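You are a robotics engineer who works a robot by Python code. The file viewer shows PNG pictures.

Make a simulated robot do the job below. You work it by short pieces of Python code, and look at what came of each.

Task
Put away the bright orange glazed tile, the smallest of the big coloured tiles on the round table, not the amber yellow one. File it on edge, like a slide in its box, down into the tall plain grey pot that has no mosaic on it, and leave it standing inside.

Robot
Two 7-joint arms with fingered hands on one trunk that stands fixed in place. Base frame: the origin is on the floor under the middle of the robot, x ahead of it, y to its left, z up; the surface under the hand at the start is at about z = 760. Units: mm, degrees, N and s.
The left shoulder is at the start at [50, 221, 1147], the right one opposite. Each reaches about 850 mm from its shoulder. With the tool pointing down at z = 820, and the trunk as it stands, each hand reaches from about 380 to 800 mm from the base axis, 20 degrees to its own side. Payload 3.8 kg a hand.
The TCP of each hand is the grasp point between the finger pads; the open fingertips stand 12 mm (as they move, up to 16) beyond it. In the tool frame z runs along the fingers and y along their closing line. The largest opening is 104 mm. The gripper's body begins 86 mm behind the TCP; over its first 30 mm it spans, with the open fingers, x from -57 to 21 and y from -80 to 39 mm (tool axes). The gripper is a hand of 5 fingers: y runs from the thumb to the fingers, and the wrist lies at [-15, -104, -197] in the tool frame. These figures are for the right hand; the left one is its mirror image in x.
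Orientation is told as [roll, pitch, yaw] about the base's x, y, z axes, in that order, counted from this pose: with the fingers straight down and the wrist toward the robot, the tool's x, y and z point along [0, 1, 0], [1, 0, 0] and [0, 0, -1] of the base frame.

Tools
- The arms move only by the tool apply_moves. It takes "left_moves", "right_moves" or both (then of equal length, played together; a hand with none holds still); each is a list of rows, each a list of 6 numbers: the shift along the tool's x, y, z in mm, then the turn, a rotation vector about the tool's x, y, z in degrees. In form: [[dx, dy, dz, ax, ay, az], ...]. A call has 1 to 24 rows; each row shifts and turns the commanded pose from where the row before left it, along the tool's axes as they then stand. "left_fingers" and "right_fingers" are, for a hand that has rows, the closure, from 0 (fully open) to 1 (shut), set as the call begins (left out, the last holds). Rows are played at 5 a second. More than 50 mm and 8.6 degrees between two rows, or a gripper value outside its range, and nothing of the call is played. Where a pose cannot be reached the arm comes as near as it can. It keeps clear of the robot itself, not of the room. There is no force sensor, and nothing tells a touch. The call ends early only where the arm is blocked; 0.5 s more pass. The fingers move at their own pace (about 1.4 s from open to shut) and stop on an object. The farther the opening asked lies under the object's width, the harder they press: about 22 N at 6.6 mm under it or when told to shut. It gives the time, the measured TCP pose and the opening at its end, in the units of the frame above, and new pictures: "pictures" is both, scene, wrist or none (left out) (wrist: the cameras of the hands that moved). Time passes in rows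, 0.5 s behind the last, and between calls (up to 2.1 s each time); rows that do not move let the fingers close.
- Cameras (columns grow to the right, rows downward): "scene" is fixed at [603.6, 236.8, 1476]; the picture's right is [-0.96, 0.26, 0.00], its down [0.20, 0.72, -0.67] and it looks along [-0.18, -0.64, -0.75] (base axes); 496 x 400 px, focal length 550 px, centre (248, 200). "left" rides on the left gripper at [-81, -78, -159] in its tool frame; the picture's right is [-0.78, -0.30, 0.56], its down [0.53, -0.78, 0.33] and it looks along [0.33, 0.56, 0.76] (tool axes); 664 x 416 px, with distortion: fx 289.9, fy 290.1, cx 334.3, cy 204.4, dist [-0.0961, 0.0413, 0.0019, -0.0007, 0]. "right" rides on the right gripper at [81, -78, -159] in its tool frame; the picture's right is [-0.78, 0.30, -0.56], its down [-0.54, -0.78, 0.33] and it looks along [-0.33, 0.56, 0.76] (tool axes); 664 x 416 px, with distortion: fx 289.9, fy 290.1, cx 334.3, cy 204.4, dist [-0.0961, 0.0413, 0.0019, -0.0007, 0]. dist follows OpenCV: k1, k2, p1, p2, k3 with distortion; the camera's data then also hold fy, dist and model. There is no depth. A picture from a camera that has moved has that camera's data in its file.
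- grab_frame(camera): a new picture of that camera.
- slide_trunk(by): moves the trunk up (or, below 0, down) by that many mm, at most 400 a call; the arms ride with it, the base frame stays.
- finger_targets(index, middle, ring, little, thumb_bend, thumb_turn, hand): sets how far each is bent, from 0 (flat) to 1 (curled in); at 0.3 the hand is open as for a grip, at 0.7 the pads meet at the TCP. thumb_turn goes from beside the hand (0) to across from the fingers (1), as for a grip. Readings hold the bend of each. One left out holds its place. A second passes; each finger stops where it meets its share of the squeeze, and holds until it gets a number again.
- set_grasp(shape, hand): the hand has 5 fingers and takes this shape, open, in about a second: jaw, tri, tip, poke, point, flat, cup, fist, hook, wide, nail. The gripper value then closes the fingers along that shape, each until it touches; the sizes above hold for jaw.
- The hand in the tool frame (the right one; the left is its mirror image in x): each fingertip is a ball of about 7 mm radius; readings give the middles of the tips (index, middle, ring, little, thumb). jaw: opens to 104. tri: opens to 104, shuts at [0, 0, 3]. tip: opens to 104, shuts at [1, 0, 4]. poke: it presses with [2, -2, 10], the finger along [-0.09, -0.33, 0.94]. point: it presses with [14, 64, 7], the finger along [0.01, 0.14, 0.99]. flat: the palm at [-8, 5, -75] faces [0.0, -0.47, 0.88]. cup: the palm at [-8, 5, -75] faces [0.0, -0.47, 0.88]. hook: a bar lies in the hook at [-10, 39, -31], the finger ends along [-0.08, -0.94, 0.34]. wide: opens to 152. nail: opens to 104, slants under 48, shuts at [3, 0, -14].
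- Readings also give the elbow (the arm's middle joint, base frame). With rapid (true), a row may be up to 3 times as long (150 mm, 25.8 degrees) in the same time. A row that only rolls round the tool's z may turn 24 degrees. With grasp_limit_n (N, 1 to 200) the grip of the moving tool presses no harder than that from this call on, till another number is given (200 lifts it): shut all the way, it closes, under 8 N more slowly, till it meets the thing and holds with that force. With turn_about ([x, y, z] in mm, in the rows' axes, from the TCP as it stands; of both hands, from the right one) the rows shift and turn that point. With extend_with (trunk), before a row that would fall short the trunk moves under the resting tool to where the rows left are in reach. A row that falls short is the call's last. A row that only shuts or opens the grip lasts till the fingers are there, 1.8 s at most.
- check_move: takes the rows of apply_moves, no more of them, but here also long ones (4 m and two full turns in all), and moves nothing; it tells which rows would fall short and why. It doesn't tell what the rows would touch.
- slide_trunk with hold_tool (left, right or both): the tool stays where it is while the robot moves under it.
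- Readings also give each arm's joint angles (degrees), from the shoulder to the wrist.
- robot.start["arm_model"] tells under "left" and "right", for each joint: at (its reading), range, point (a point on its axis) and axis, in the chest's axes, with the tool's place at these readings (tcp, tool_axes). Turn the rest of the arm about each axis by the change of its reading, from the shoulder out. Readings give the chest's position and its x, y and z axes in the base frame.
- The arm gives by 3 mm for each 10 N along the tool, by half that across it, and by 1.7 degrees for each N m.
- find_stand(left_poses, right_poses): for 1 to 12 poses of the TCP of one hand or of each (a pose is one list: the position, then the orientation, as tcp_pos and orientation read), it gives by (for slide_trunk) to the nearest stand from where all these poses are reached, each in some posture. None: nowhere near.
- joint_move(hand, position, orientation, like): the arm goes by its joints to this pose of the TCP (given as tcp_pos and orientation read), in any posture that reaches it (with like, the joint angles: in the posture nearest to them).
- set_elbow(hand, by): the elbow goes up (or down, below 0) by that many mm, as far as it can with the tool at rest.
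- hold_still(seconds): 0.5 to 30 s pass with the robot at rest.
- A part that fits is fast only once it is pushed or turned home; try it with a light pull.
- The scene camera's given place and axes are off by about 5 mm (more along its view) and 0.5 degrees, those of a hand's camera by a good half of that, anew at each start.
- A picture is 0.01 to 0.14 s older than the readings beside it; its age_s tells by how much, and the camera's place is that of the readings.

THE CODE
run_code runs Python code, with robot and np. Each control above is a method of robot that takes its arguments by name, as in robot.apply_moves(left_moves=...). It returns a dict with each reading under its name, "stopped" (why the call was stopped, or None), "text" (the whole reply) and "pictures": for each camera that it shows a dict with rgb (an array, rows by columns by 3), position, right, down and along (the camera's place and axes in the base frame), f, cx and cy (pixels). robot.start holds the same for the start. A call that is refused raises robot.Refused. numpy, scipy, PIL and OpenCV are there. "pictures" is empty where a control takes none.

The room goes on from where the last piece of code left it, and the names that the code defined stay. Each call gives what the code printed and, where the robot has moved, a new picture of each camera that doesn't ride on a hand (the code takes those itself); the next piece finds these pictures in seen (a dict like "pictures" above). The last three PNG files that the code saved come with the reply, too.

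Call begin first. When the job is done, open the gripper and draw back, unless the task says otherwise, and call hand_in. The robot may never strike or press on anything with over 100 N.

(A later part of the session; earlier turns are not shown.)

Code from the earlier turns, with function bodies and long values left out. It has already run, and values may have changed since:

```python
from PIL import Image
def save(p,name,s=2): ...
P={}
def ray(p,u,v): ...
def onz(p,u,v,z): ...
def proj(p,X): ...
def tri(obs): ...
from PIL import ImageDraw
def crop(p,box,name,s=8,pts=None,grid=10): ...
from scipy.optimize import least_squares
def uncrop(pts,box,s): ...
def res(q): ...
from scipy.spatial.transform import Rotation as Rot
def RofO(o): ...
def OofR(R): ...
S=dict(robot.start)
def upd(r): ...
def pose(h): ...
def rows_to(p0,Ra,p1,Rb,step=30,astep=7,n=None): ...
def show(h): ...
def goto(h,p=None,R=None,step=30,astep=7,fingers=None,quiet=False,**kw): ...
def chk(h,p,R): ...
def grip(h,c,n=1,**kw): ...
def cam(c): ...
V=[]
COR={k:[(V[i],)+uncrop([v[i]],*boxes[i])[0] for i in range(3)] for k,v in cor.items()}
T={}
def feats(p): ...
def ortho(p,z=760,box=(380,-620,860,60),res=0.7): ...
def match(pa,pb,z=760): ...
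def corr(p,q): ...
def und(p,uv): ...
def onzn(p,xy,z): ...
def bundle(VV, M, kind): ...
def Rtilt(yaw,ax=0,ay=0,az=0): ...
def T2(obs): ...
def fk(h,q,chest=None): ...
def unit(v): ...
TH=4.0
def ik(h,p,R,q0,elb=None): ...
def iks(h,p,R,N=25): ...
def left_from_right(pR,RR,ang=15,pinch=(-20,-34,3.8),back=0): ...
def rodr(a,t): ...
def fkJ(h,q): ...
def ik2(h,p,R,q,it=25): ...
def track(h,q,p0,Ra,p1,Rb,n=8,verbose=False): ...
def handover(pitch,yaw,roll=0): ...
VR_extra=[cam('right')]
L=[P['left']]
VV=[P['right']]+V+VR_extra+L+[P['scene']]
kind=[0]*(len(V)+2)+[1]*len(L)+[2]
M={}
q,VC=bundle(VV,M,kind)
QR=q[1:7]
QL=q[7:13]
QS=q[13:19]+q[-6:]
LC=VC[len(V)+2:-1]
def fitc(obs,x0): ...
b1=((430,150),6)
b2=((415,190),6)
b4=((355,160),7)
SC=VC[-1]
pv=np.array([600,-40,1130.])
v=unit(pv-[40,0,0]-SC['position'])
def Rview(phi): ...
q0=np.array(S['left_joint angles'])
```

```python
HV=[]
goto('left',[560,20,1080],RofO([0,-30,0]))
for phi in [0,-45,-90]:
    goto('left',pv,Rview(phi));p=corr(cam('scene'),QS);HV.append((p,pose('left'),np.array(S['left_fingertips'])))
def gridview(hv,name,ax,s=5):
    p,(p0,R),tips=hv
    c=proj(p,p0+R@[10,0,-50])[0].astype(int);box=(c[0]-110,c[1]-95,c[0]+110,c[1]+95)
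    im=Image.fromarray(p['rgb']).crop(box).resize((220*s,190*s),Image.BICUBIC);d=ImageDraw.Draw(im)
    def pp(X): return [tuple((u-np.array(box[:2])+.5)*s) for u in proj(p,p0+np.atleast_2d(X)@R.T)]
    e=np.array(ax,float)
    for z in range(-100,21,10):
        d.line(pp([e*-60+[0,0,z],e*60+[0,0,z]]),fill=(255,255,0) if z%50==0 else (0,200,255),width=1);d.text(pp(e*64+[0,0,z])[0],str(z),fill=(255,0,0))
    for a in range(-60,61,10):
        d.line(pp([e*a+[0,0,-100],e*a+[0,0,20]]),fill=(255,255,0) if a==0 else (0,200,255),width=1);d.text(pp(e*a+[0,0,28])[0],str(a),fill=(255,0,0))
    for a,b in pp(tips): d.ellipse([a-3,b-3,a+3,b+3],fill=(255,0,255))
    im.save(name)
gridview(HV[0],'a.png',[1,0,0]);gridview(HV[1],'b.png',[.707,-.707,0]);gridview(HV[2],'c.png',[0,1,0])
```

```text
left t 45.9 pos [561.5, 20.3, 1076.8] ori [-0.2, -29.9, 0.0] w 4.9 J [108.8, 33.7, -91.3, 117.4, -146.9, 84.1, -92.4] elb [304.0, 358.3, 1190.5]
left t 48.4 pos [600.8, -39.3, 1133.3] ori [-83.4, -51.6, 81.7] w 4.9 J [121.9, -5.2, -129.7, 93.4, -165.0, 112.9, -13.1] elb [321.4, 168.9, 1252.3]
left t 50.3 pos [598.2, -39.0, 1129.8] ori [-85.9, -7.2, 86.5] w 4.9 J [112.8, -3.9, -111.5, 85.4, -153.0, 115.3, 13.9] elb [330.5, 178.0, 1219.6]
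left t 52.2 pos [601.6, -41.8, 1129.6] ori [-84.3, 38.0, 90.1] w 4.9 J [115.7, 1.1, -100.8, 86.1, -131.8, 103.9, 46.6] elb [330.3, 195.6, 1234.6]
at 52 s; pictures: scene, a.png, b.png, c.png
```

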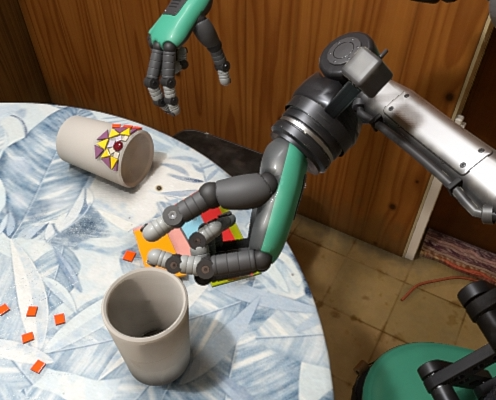

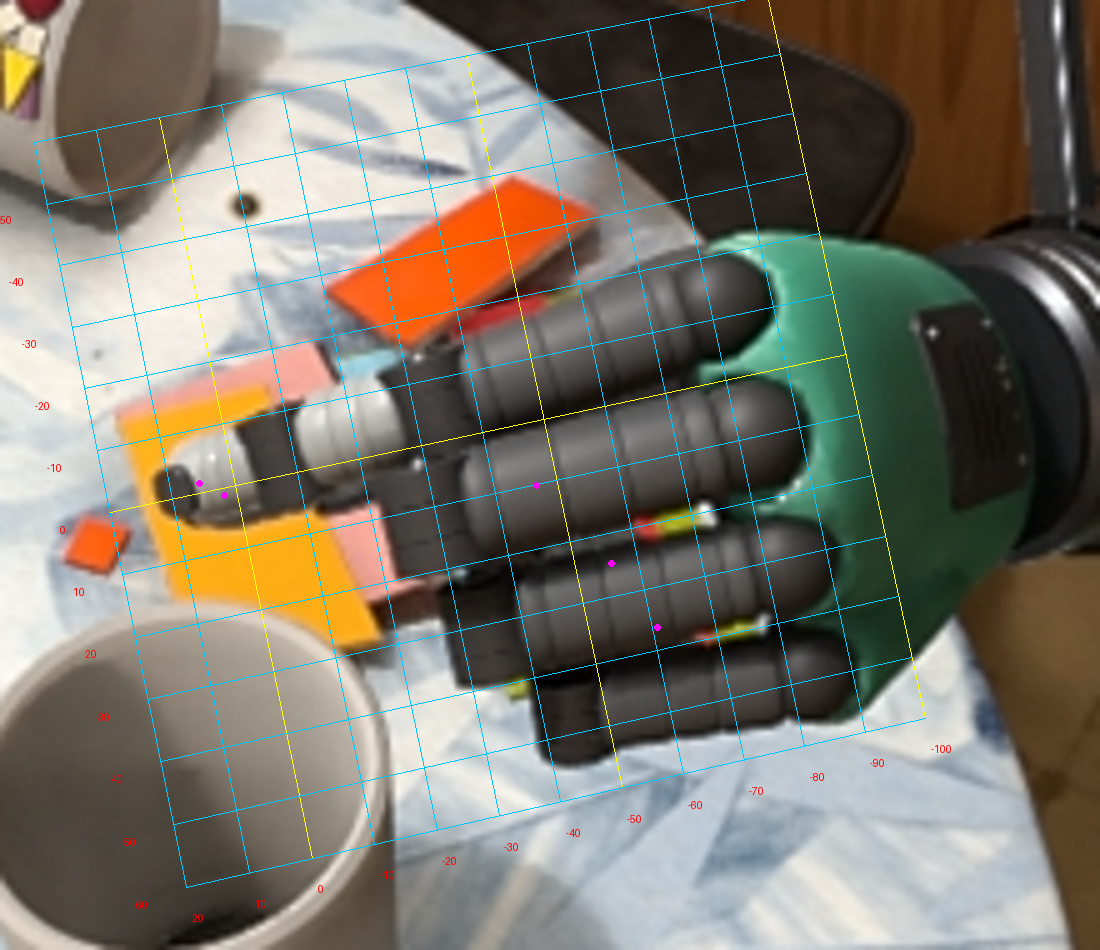

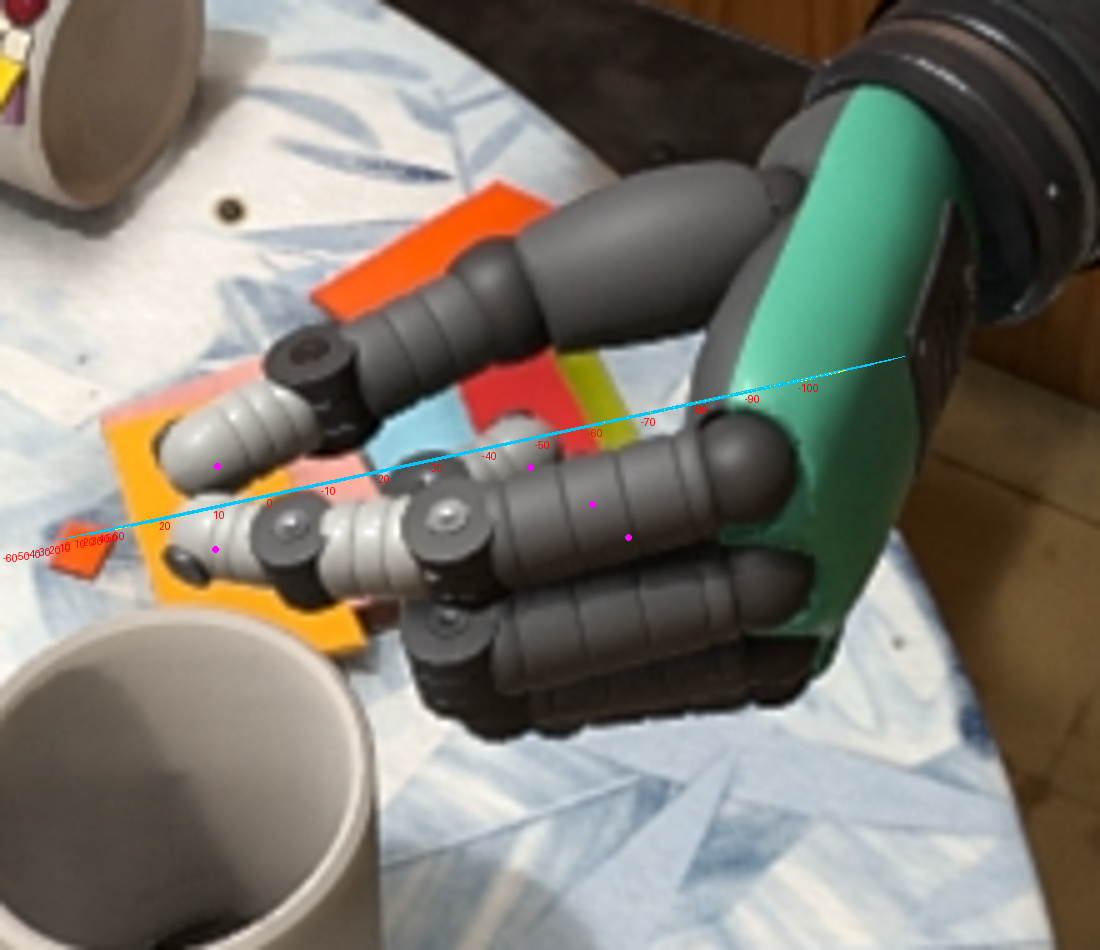

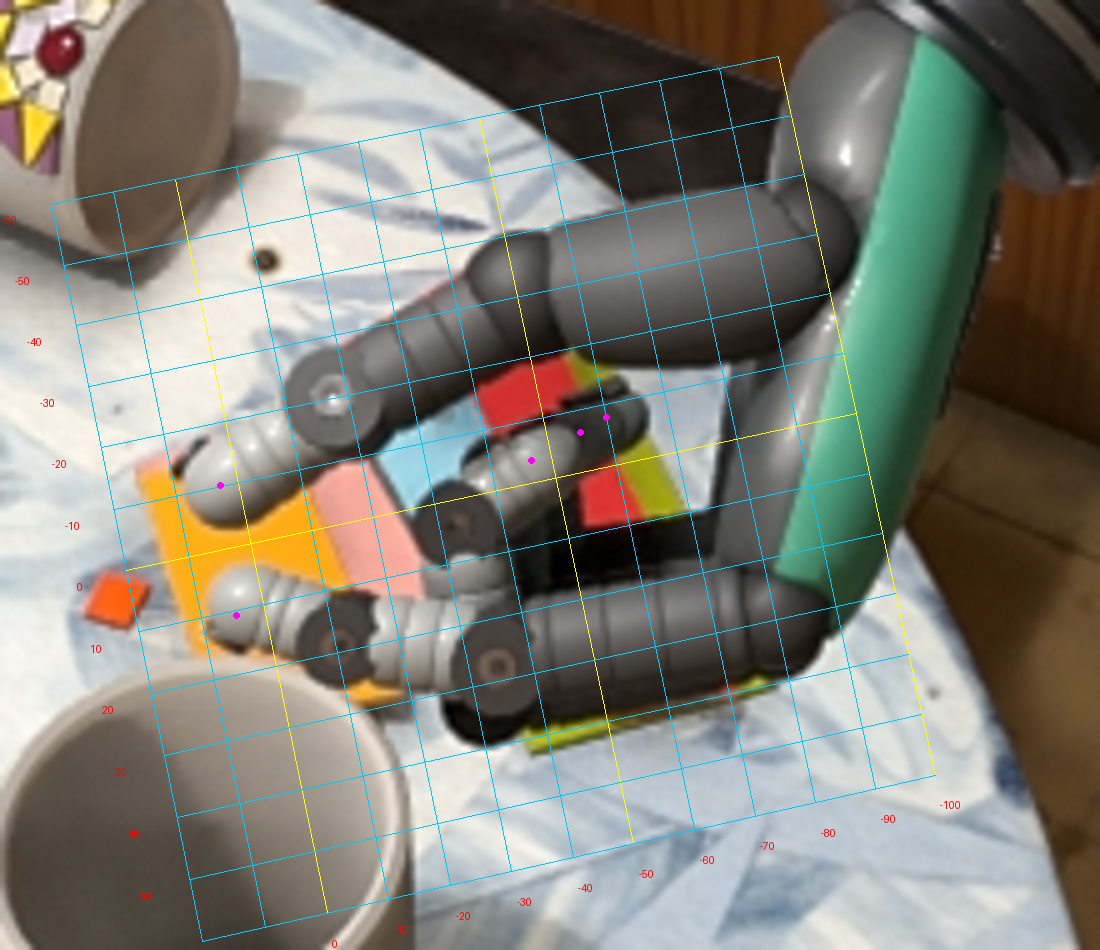

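```python
def ft(h,**kw):
    r=upd(robot.finger_targets(hand=h,**kw));print(kw,'w',S[h+'_width'],'bend',S[h+'_bend'],'tips',S[h+'_fingertips']);return r
def hv(): return (corr(cam('scene'),QS),pose('left'),np.array(S['left_fingertips']))
ft('left',middle=0,ring=0,little=0);ft('left',middle=0,ring=0,little=0)
H1=hv();gridview(H1,'a.png',[0,1,0])
ft('left',index=0.55,thumb_bend=0.67)
ft('left',index=0.55,thumb_bend=0.75)
H2=hv();gridview(H2,'b.png',[0,1,0])
ft('left',index=0.45,thumb_bend=0.82)
H3=hv();gridview(H3,'c.png',[0,1,0])
ft('left',index=0.45,thumb_bend=0.9)
ft('left',index=0.6,thumb_bend=0.6)
ft('left',index=0.67,thumb_bend=0.67)
```

```text
{'middle': 0, 'ring': 0, 'little': 0} w 6.0 bend [0.67, 0.8, 0.83, 0.84, 0.68, 1.0] tips [[-1.6, 10.0, 4.2], [10.0, 5.0, -27.6], [26.8, -0.6, -33.9], [39.1, -2.8, -42.2], [1.1, -10.1, 2.9]]
{'middle': 0, 'ring': 0, 'little': 0} w 5.5 bend [0.67, 0.56, 0.64, 0.7, 0.68, 1.0] tips [[-1.1, 10.4, 4.3], [10.1, 30.9, -7.5], [26.4, 24.0, -13.8], [40.6, 18.7, -26.4], [0.4, -11.3, 2.9]]
{'index': 0.55, 'thumb_bend': 0.67} w 23.6 bend [0.55, 0.22, 0.27, 0.36, 0.68, 1.0] tips [[-6.8, 26.4, 4.1], [10.3, 74.1, -7.1], [30.1, 65.3, -11.7], [47.6, 53.2, -26.3], [-0.5, -11.8, 3.0]]
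{'index': 0.55, 'thumb_bend': 0.75} w 10.4 bend [0.55, 0.11, 0.14, 0.18, 0.77, 1.0] tips [[-6.8, 26.4, 4.1], [10.8, 91.1, -8.8], [31.2, 81.8, -13.2], [49.8, 65.7, -29.7], [-2.1, 1.2, -0.8]]
{'index': 0.45, 'thumb_bend': 0.82} w 16.9 bend [0.45, 0.0, 0.0, 0.0, 0.94, 0.91] tips [[-6.5, 40.7, 3.6], [10.5, 106.0, -19.5], [32.6, 96.8, -23.4], [52.4, 76.0, -36.6], [2.5, 9.7, -5.8]]
{'index': 0.45, 'thumb_bend': 0.9} w 11.5 bend [0.45, 0.01, 0.0, 0.0, 0.99, 0.91] tips [[-6.5, 40.7, 3.6], [10.9, 105.8, -20.6], [32.6, 96.8, -23.4], [52.4, 76.0, -36.6], [2.2, 17.7, -9.7]]
{'index': 0.6, 'thumb_bend': 0.6} w 17.2 bend [0.6, 0.01, 0.0, 0.01, 0.79, 1.0] tips [[-6.2, 20.4, 3.8], [10.9, 105.8, -20.6], [32.6, 96.8, -23.4], [52.4, 76.0, -36.6], [6.3, -9.7, 3.2]]
{'index': 0.67, 'thumb_bend': 0.67} w 21.8 bend [0.67, 0.01, 0.0, 0.01, 0.33, 1.0] tips [[-6.2, 10.5, 3.5], [10.9, 105.8, -20.6], [32.6, 96.8, -23.4], [52.4, 76.0, -36.6], [2.9, -25.1, 4.8]]
at 62 s; pictures: scene, a.png, b.png, c.png
```

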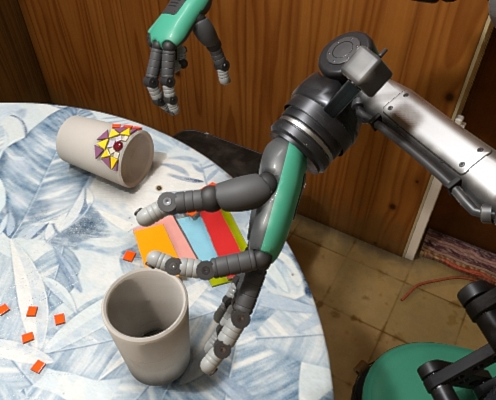

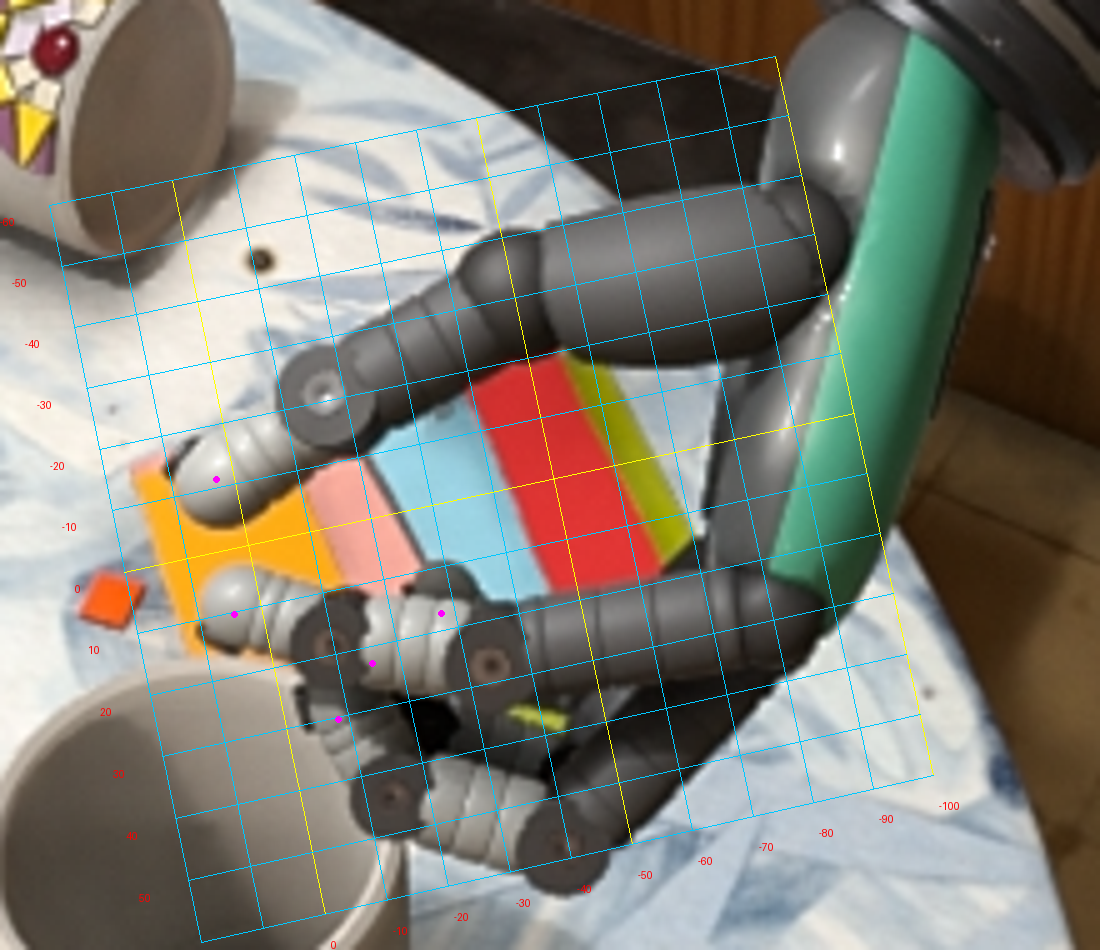

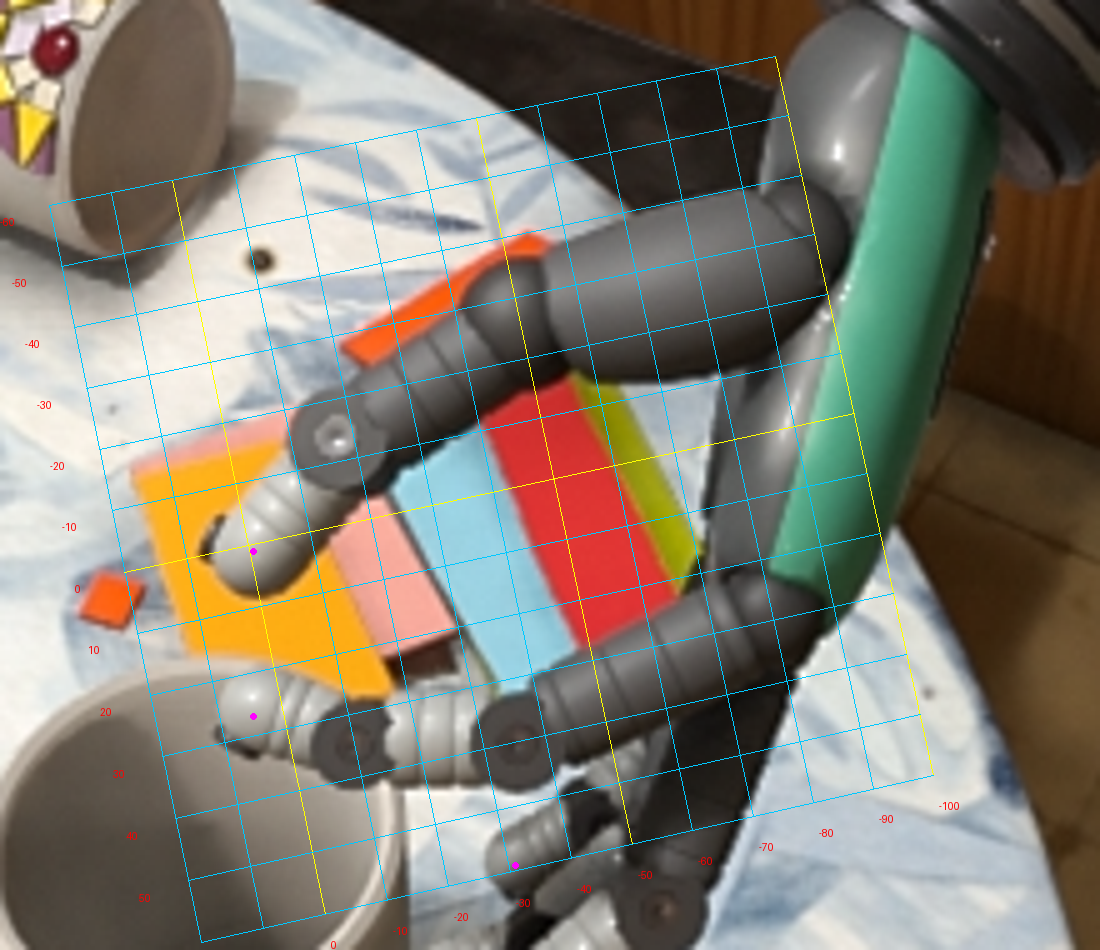

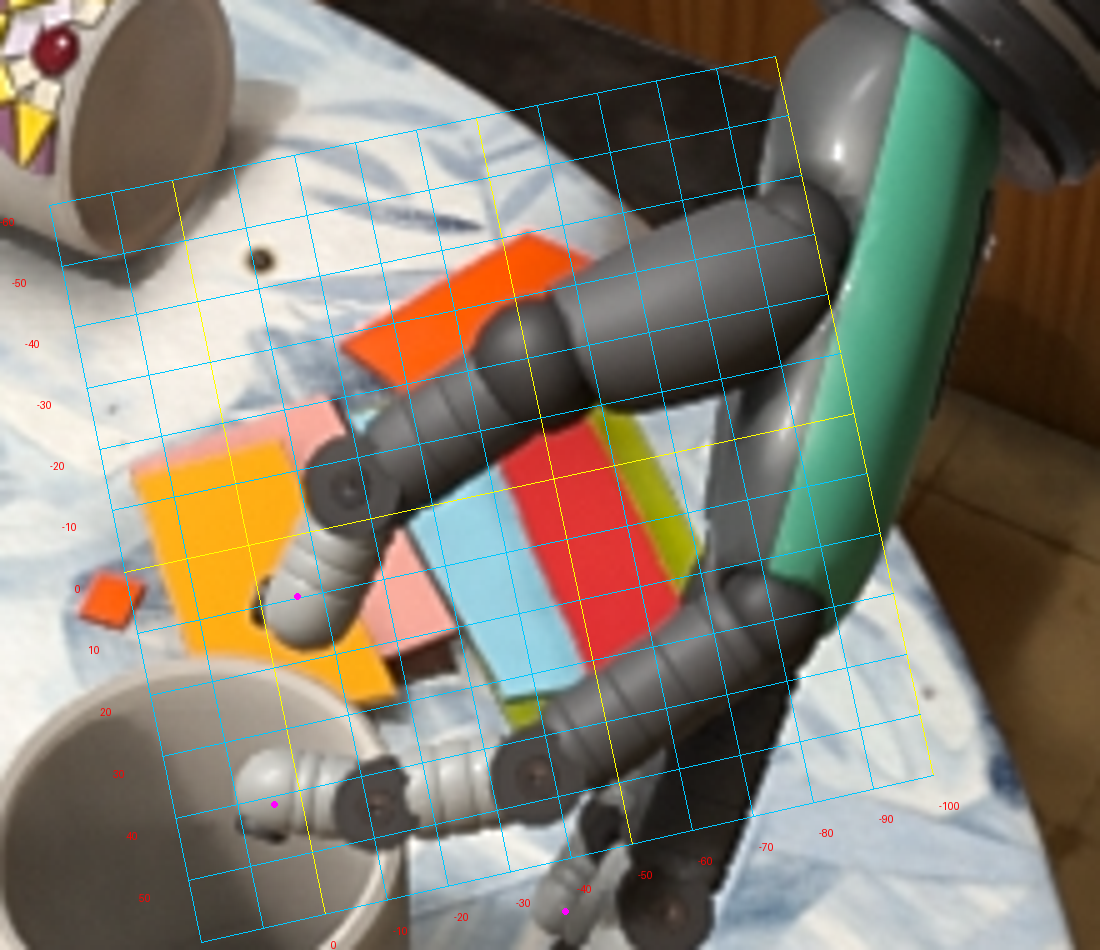

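```python
upd(robot.set_grasp(shape='tip',hand='left'));grip('left',0.5)
goto('left',[540,10,1050],RofO([0,-20,0]))
goto('left',[470,-90,930],RofO([-35,0,-25]))
A_,B_,C_,D_=[T[k] for k in 'ABCD']
n=unit(np.cross(C_-A_,B_-D_))
cT=B_+unit(A_-B_)*8.5-n*TH/2; cF=C_+unit(D_-C_)*15.6-n*TH/2
yg=unit(cF-cT);zg=-n;zg=unit(zg-yg*(zg@yg));xg=np.cross(yg,zg)
Rg=np.stack([xg,yg,zg],1);pg=(cT+cF)/2-zg*3.8;print(pg,OofR(Rg))
goto('right',pg-zg*100,Rg,fingers=0.0)
goto('right',pg-zg*40,Rg,step=15)
pr=corr(cam('right'),QR);pl=corr(cam('left'),QL);save(pl,'a.png',2)
def tipsW(h):
    p0,R=pose(h);return p0+np.array(S[h+'_fingertips'])@R.T
crop(pr,(220,150,420,380),'b.png',5,pts=np.vstack([[T[k] for k in 'ABCD'],tipsW('right')]))
print(S['right_fingertips'],S['left_fingertips'])
```

```text
left w 50.7 bend [0.5, 0.93, 0.95, 0.96, 0.51, 1.0] tips [[-0.8, 33.2, 4.2], [8.7, -3.8, -46.6], [24.9, -7.0, -55.2], [36.7, -8.4, -62.0], [0.3, -34.3, 4.0]]
left t 69.2 pos [539.6, 11.2, 1050.8] ori [-0.2, -19.9, -0.3] w 50.7 J [142.7, 21.2, -125.5, 115.6, -120.8, 60.7, -73.9] elb [259.8, 301.1, 1338.9]
left t 71.3 pos [470.4, -91.2, 929.9] ori [-34.8, -0.4, -25.2] w 50.7 J [121.1, 25.7, -127.7, 107.5, -109.2, 12.2, -92.5] elb [307.3, 325.5, 1242.1]
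[ 502.  -390.2  779.6] [19.   0.  26.1]
right t 72.8 pos [515.3, -417.4, 873.1] ori [19.0, -0.4, 26.1] w 103.1 J [32.9, 65.2, -17.9, 77.1, 100.4, -70.1, -29.3] elb [131.6, -479.7, 1048.2]
right t 74.2 pos [506.4, -403.6, 818.4] ori [18.9, 0.2, 26.1] w 103.1 J [26.9, 62.7, -18.3, 77.7, 99.2, -64.3, -31.5] elb [123.4, -475.4, 1027.7]
[[8.7, 58.1, 3.0], [-8.9, 59.1, 4.0], [-25.0, -7.6, -54.6], [-36.0, -7.7, -62.5], [0.4, -60.2, 1.6]] [[-0.8, 33.2, 4.2], [8.7, -3.8, -46.6], [24.9, -7.0, -55.2], [36.7, -8.4, -62.0], [0.3, -34.3, 4.0]]
at 74 s; pictures: scene, a.png, b.png
```

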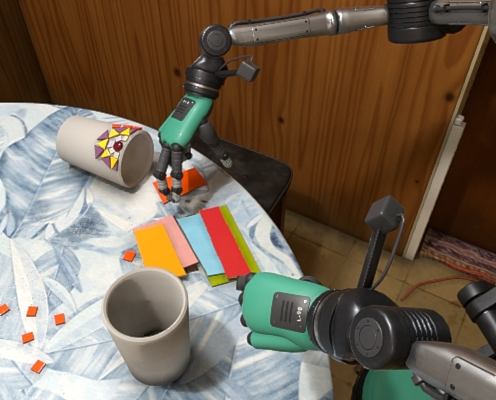

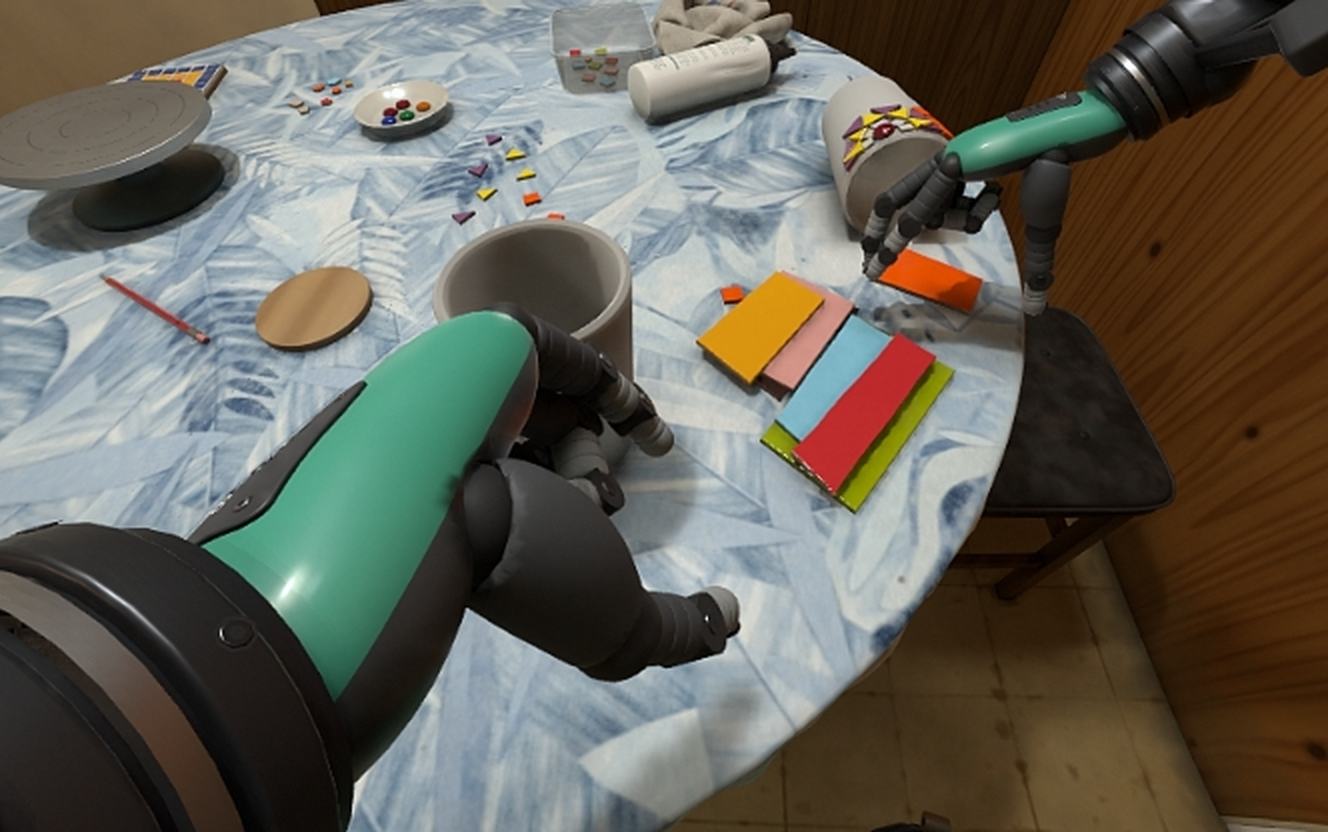

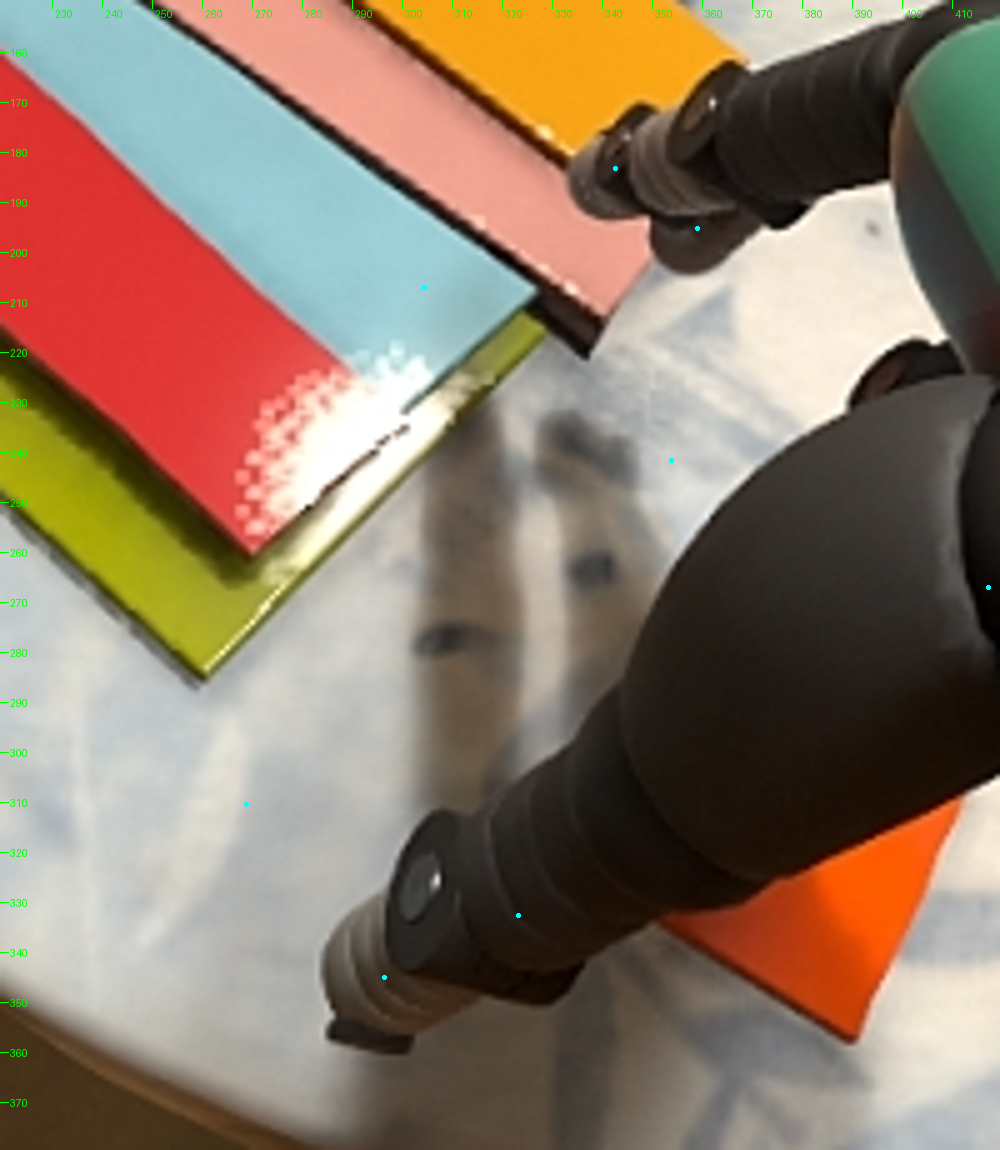

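```python
N=[pr,pl]
goto('right',pg-zg*100+[0,-40,10],Rg,step=20)
N.append(corr(cam('right'),QR));N.append(corr(cam('left'),QL));N.append(corr(cam('scene'),QS))
save(N[2],'a.png',2);crop(N[3],(400,90,530,200),'b.png',8);crop(N[4],(130,140,260,250),'c.png',8)
```

```text
right t 75.6 pos [518.6, -459.6, 883.2] ori [18.9, 0.2, 26.1] w 103.1 J [39.0, 63.5, -17.7, 67.5, 99.3, -76.5, -34.9] elb [146.5, -477.9, 1046.9]
at 76 s; pictures: scene, a.png, b.png, c.png
```

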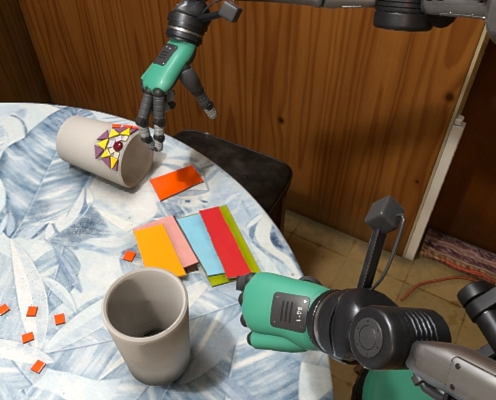

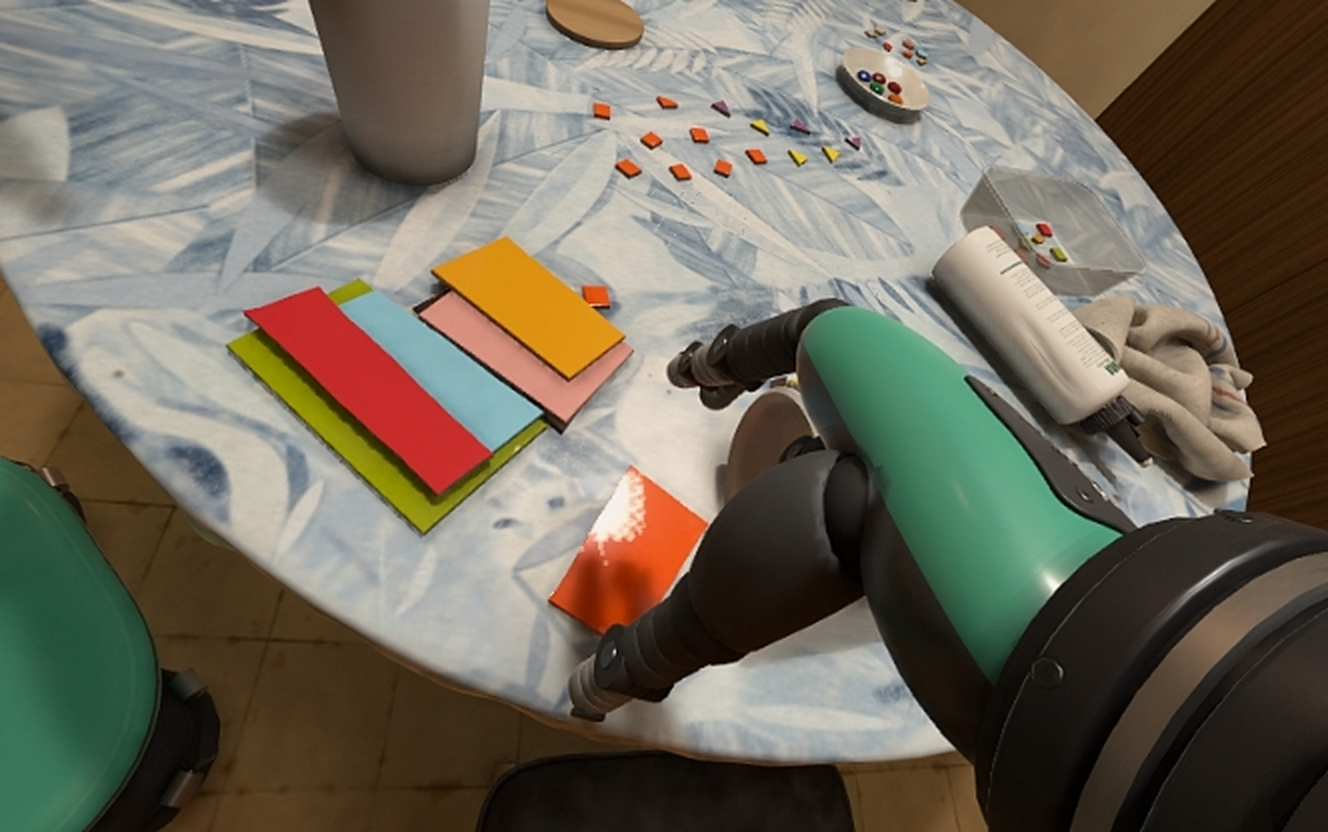

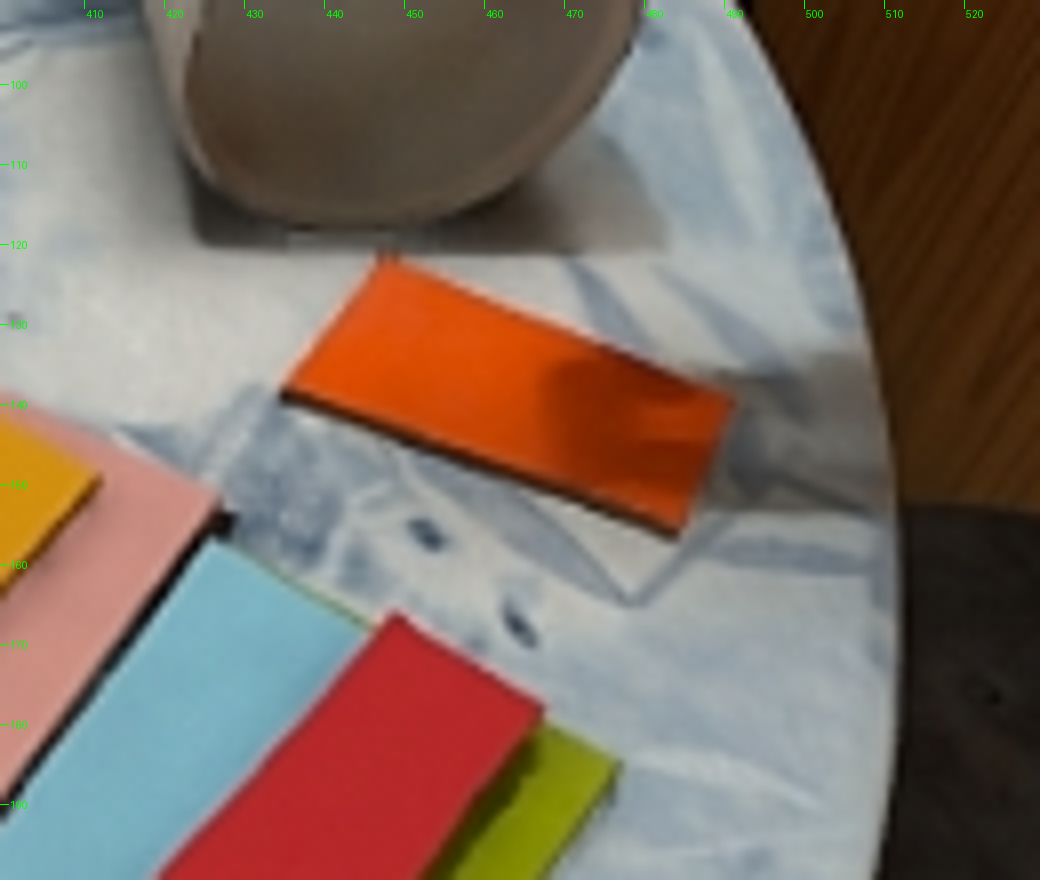

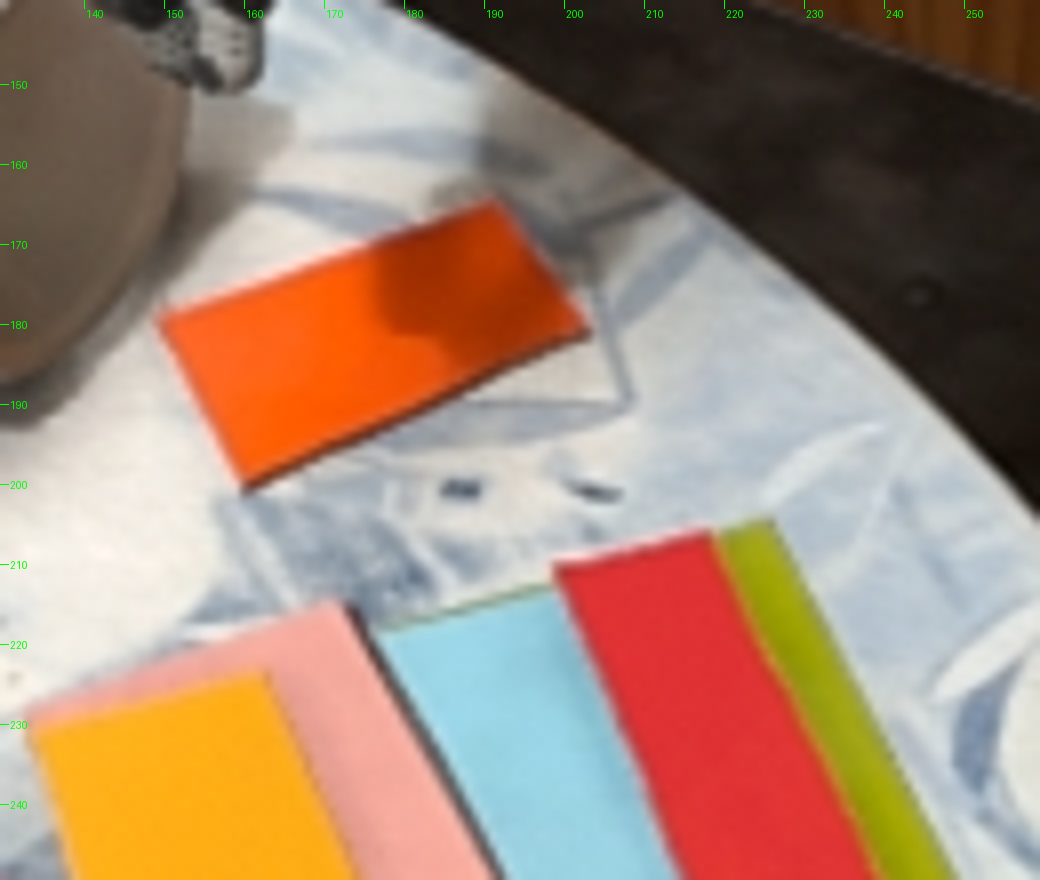

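```python
cl={'A':(738,399),'B':(682,528),'C':(281,388),'D':(386,252)};cs={'A':(496,197),'B':(590,327),'C':(244,484),'D':(155,318)}
cr={'B':(549,598),'C':(631,464)}
T0=dict(T)
for k in 'ABCD':
    o=[(N[3],*uncrop([cl[k]],(400,90),8)[0]),(N[4],*uncrop([cs[k]],(130,140),8)[0])]
    if k in cr:o.append((N[2],cr[k][0]/2-.5,cr[k][1]/2-.5))
    print(k,tri(o),[onz(*a,764.3) for a in o])
    T[k]=np.mean([onz(*a,764.3) for a in o],0)
for a,b in ['AB','BC','CD','DA']:print(a,b,np.linalg.norm(T[a]-T[b]).round(1))
E=np.array([onz(N[4],*uncrop([e],(130,140),8)[0],760) for e in [(390,3),(550,100),(700,208),(850,338),(1035,520)]]+[onz(N[3],*uncrop([e],(400,90),8)[0],760) for e in [(745,10),(830,200),(885,400),(898,600),(875,870)]]);print(E)
im,box,res_=ortho(VC[4],760,box=(400,-640,720,-320),res=0.3)
im=Image.fromarray(im[::-1].copy());d=ImageDraw.Draw(im)
f=lambda X:((X[0]-400)/.3,(-320-X[1])/.3)
d.polygon([f(T[k]) for k in 'ABCD'],outline=(255,0,0))
for x in range(400,720,20):d.text(f((x,-322)),str(x),fill=(0,0,0));d.line([f((x,-320)),f((x,-640))],fill=(0,255,0))
for y in range(-620,-320,20):d.text(f((402,y)),str(y),fill=(255,255,0));d.line([f((400,y)),f((720,y))],fill=(0,255,0))
im.save('a.png')
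mp=fitc([(VC[3],[(u/2-.5,v/2-.5) for u,v in []])]+[],[0,0,0,0]) if False else None
```

```text
A (array([ 507. , -496.7,  764.1]), [1.2, 1.2]) [array([ 506.6, -498.3,  764.3]), array([ 507.7, -494.9,  764.3])]
B (array([ 495.3, -449.3,  765.1]), [1.7, 1.3, 0.9]) [array([ 494.3, -451.9,  764.3]), array([ 495.6, -448.3,  764.3]), array([ 496.4, -449.2,  764.3])]
C (array([ 578.8, -422.8,  764.8]), [1.0, 1.0, 1.0]) [array([ 578.4, -424.2,  764.3]), array([ 578.7, -422. ,  764.3]), array([ 580.1, -422.8,  764.3])]
D (array([ 589.2, -478.8,  765. ]), [1.7, 1.7]) [array([ 589.5, -482.2,  764.3]), array([ 589.9, -477.2,  764.3])]
A B 48.2
B C 87.8
C D 57.7
D A 84.3
[[ 518.6 -572.1  760. ]
 [ 488.2 -528.2  760. ]
 [ 462.1 -483.1  760. ]
 [ 438.9 -433.4  760. ]
 [ 413.8 -369.7  760. ]
 [ 584.5 -648.6  760. ]
 [ 528.8 -588.6  760. ]
 [ 484.6 -529.5  760. ]
 [ 452.8 -472.6  760. ]
 [ 421.7 -402.2  760. ]]
at 76 s; pictures: a.png
```

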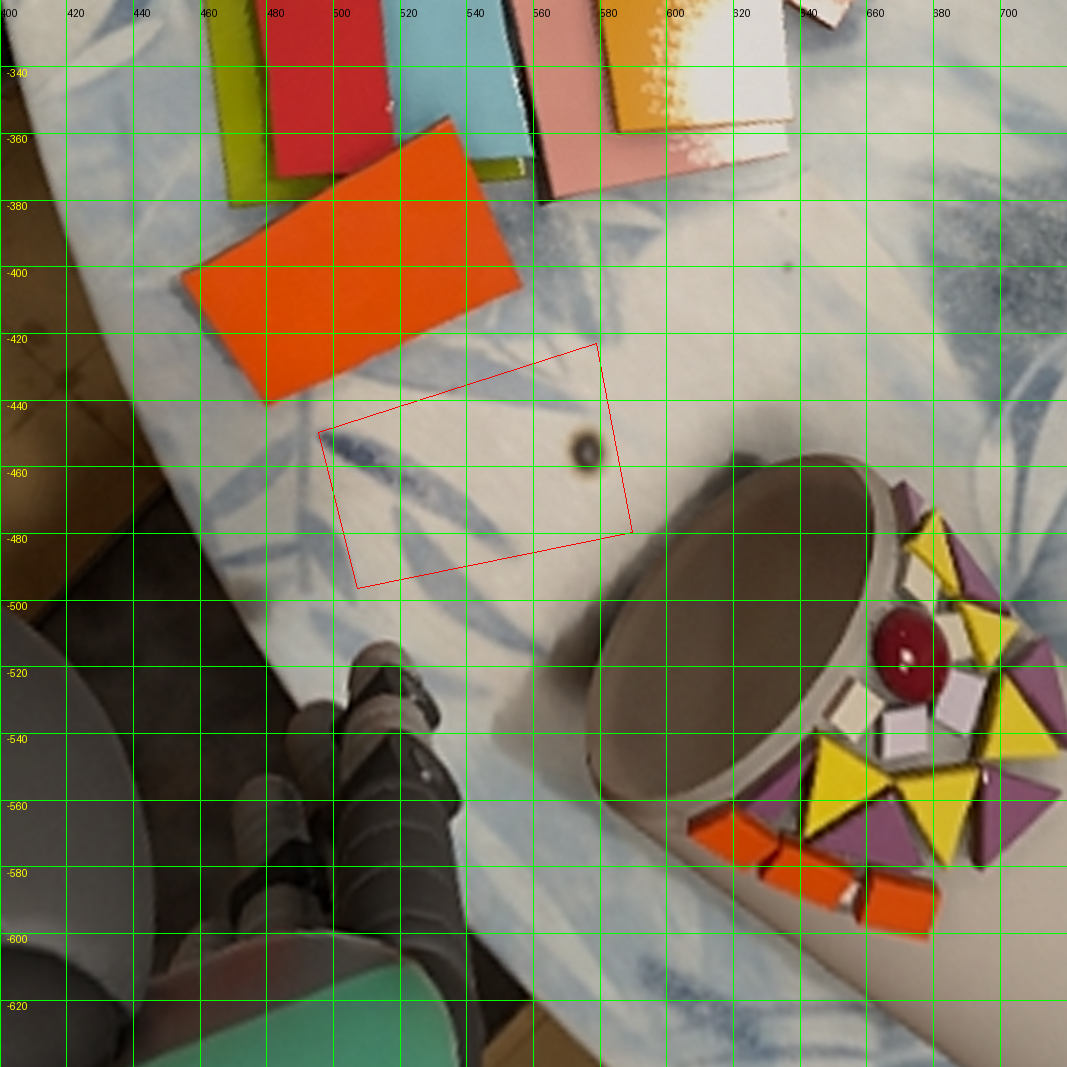

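```python
def Rside(h,up=True):
    z=np.array([np.cos(np.radians(h)),np.sin(np.radians(h)),0]);y=np.array([0,0,1. if up else -1.]);return np.stack([np.cross(y,z),y,z],1)
pp_=np.array([440,-490,762.])
for up in (True,False):
    R_=Rside(22,up);print('fingers up' if up else 'thumb up',OofR(R_))
    o=iks('right',pp_,R_,14)
    r=robot.find_stand(right_poses=[list(map(float,np.r_[pp_,OofR(R_)])),list(map(float,np.r_[pp_-60*R_[:,2],OofR(R_)]))]);print(r['text'])
print('pot');o=iks('right',np.array([640,-130,850.]),RofO([0,-10,20]),14)
```

```text
solution.py:74: UserWarning: Gimbal lock detected. Setting third angle to zero since it is not possible to uniquely determine all angles.
fingers up [ 22. -90.   0.]
by: -200.0
thumb up [158.  90.   0.]
50 [-16.  31.  32.  90. -94.  55. -68.] [ -28. -384.  922.]
45 [-21.  38.  27.  90. -85.  47. -68.] [ -36. -412.  948.]
44 [-22.  39.  27.  90.  96. -46. 112.] [ -37. -416.  952.]
40 [ -5.  17.  43.  90.  70. -70. 109.] [  11. -326.  882.]
40 [ -5.  17.  43.  90.  70. -70. 109.] [  11. -326.  882.]
39 [-27.  47.  22.  90. -74.  38. -70.] [ -38. -443.  982.]
39 [-27.  48.  22.  90. 107. -38. 110.] [ -38. -444.  983.]
27 [ -15.   92.  -34.   90. -137.  -25.   33.] [  68. -513. 1137.]
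25 [ -14.   92.  -35.   90.   42.   25. -147.] [  68. -513. 1137.]
19 [ 26.  -2.  73.  90.  35. -96.  89.] [ 147. -238.  878.]
by: 0.0
pot
56 [ 75.  43. -80.  88.  47. -43.  38.] [ 265. -399. 1069.]
56 [ 55.  36. -51.  88.  39. -54.  22.] [ 244. -373.  996.]
56 [ 53.  34. -47.  88.  38. -55.  20.] [ 241. -367.  988.]
50 [ 46.  27. -35.  88.  33. -60.  12.] [ 231. -340.  957.]
45 [ 42.  22. -28.  88.  29. -63.   7.] [ 225. -317.  940.]
35 [  94.   43. -106.   88. -129.   33. -129.] [ 281. -397. 1130.]
22 [  64.   41.  -65.   88. -136.   48. -150.] [ 254. -390. 1032.]
18 [  59.   38.  -57.   88. -138.   51. -154.] [ 249. -383. 1013.]
5 [ 118.   29. -142.   88. -135.   17.  -96.] [ 303. -347. 1223.]
3 [ 119.   28. -144.   88.   44.  -16.   87.] [ 304. -343. 1227.]
at 76 s; pictures: scene
```

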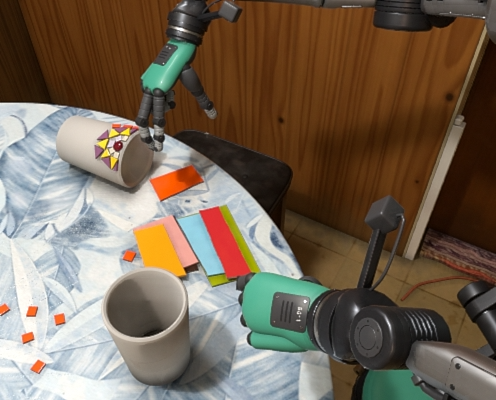

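```python
goto('right',[460,-480,880],RofO([0,0,17]))
upd(robot.set_grasp(shape='flat',hand='right'));upd(robot.hold_still(seconds=1.5));print(S['right_fingertips'],S['right_bend'])
ft('right',index=0.12,middle=0.1);upd(robot.hold_still(seconds=1.5));print(S['right_fingertips'],S['right_bend'])
pr=corr(cam('right'),QR);pl=corr(cam('left'),QL);save(pr,'a.png',2);crop(pl,(380,0,664,200),'b.png',4,pts=tipsW('right'),grid=0)
```

```text
right t 77.3 pos [458.2, -479.8, 882.0] ori [0.3, -0.2, 17.3] w 103.1 J [11.9, 107.9, -30.6, 100.6, 126.4, -27.4, -32.1] elb [68.2, -504.6, 1225.9]
[[12.0, 93.6, -20.7], [-9.9, 104.9, -18.5], [-32.5, 97.8, -24.3], [-55.1, 75.7, -35.7], [39.5, 57.2, -47.7]] [0.02, 0.0, 0.0, 0.0, 0.7, 0.0]
{'index': 0.12, 'middle': 0.1} w 39.3 bend [0.12, 0.1, 0.0, 0.0, 0.73, 0.06] tips [[8.6, 82.3, -9.8], [-10.3, 91.8, -7.3], [-32.5, 97.8, -24.3], [-55.1, 75.7, -35.7], [39.5, 57.2, -47.7]]
[[8.6, 82.3, -9.8], [-10.3, 91.8, -7.3], [-32.5, 97.8, -24.3], [-55.1, 75.7, -35.7], [39.5, 57.2, -47.7]] [0.12, 0.1, 0.0, 0.0, 0.73, 0.06]
at 83 s; pictures: scene, a.png, b.png
```

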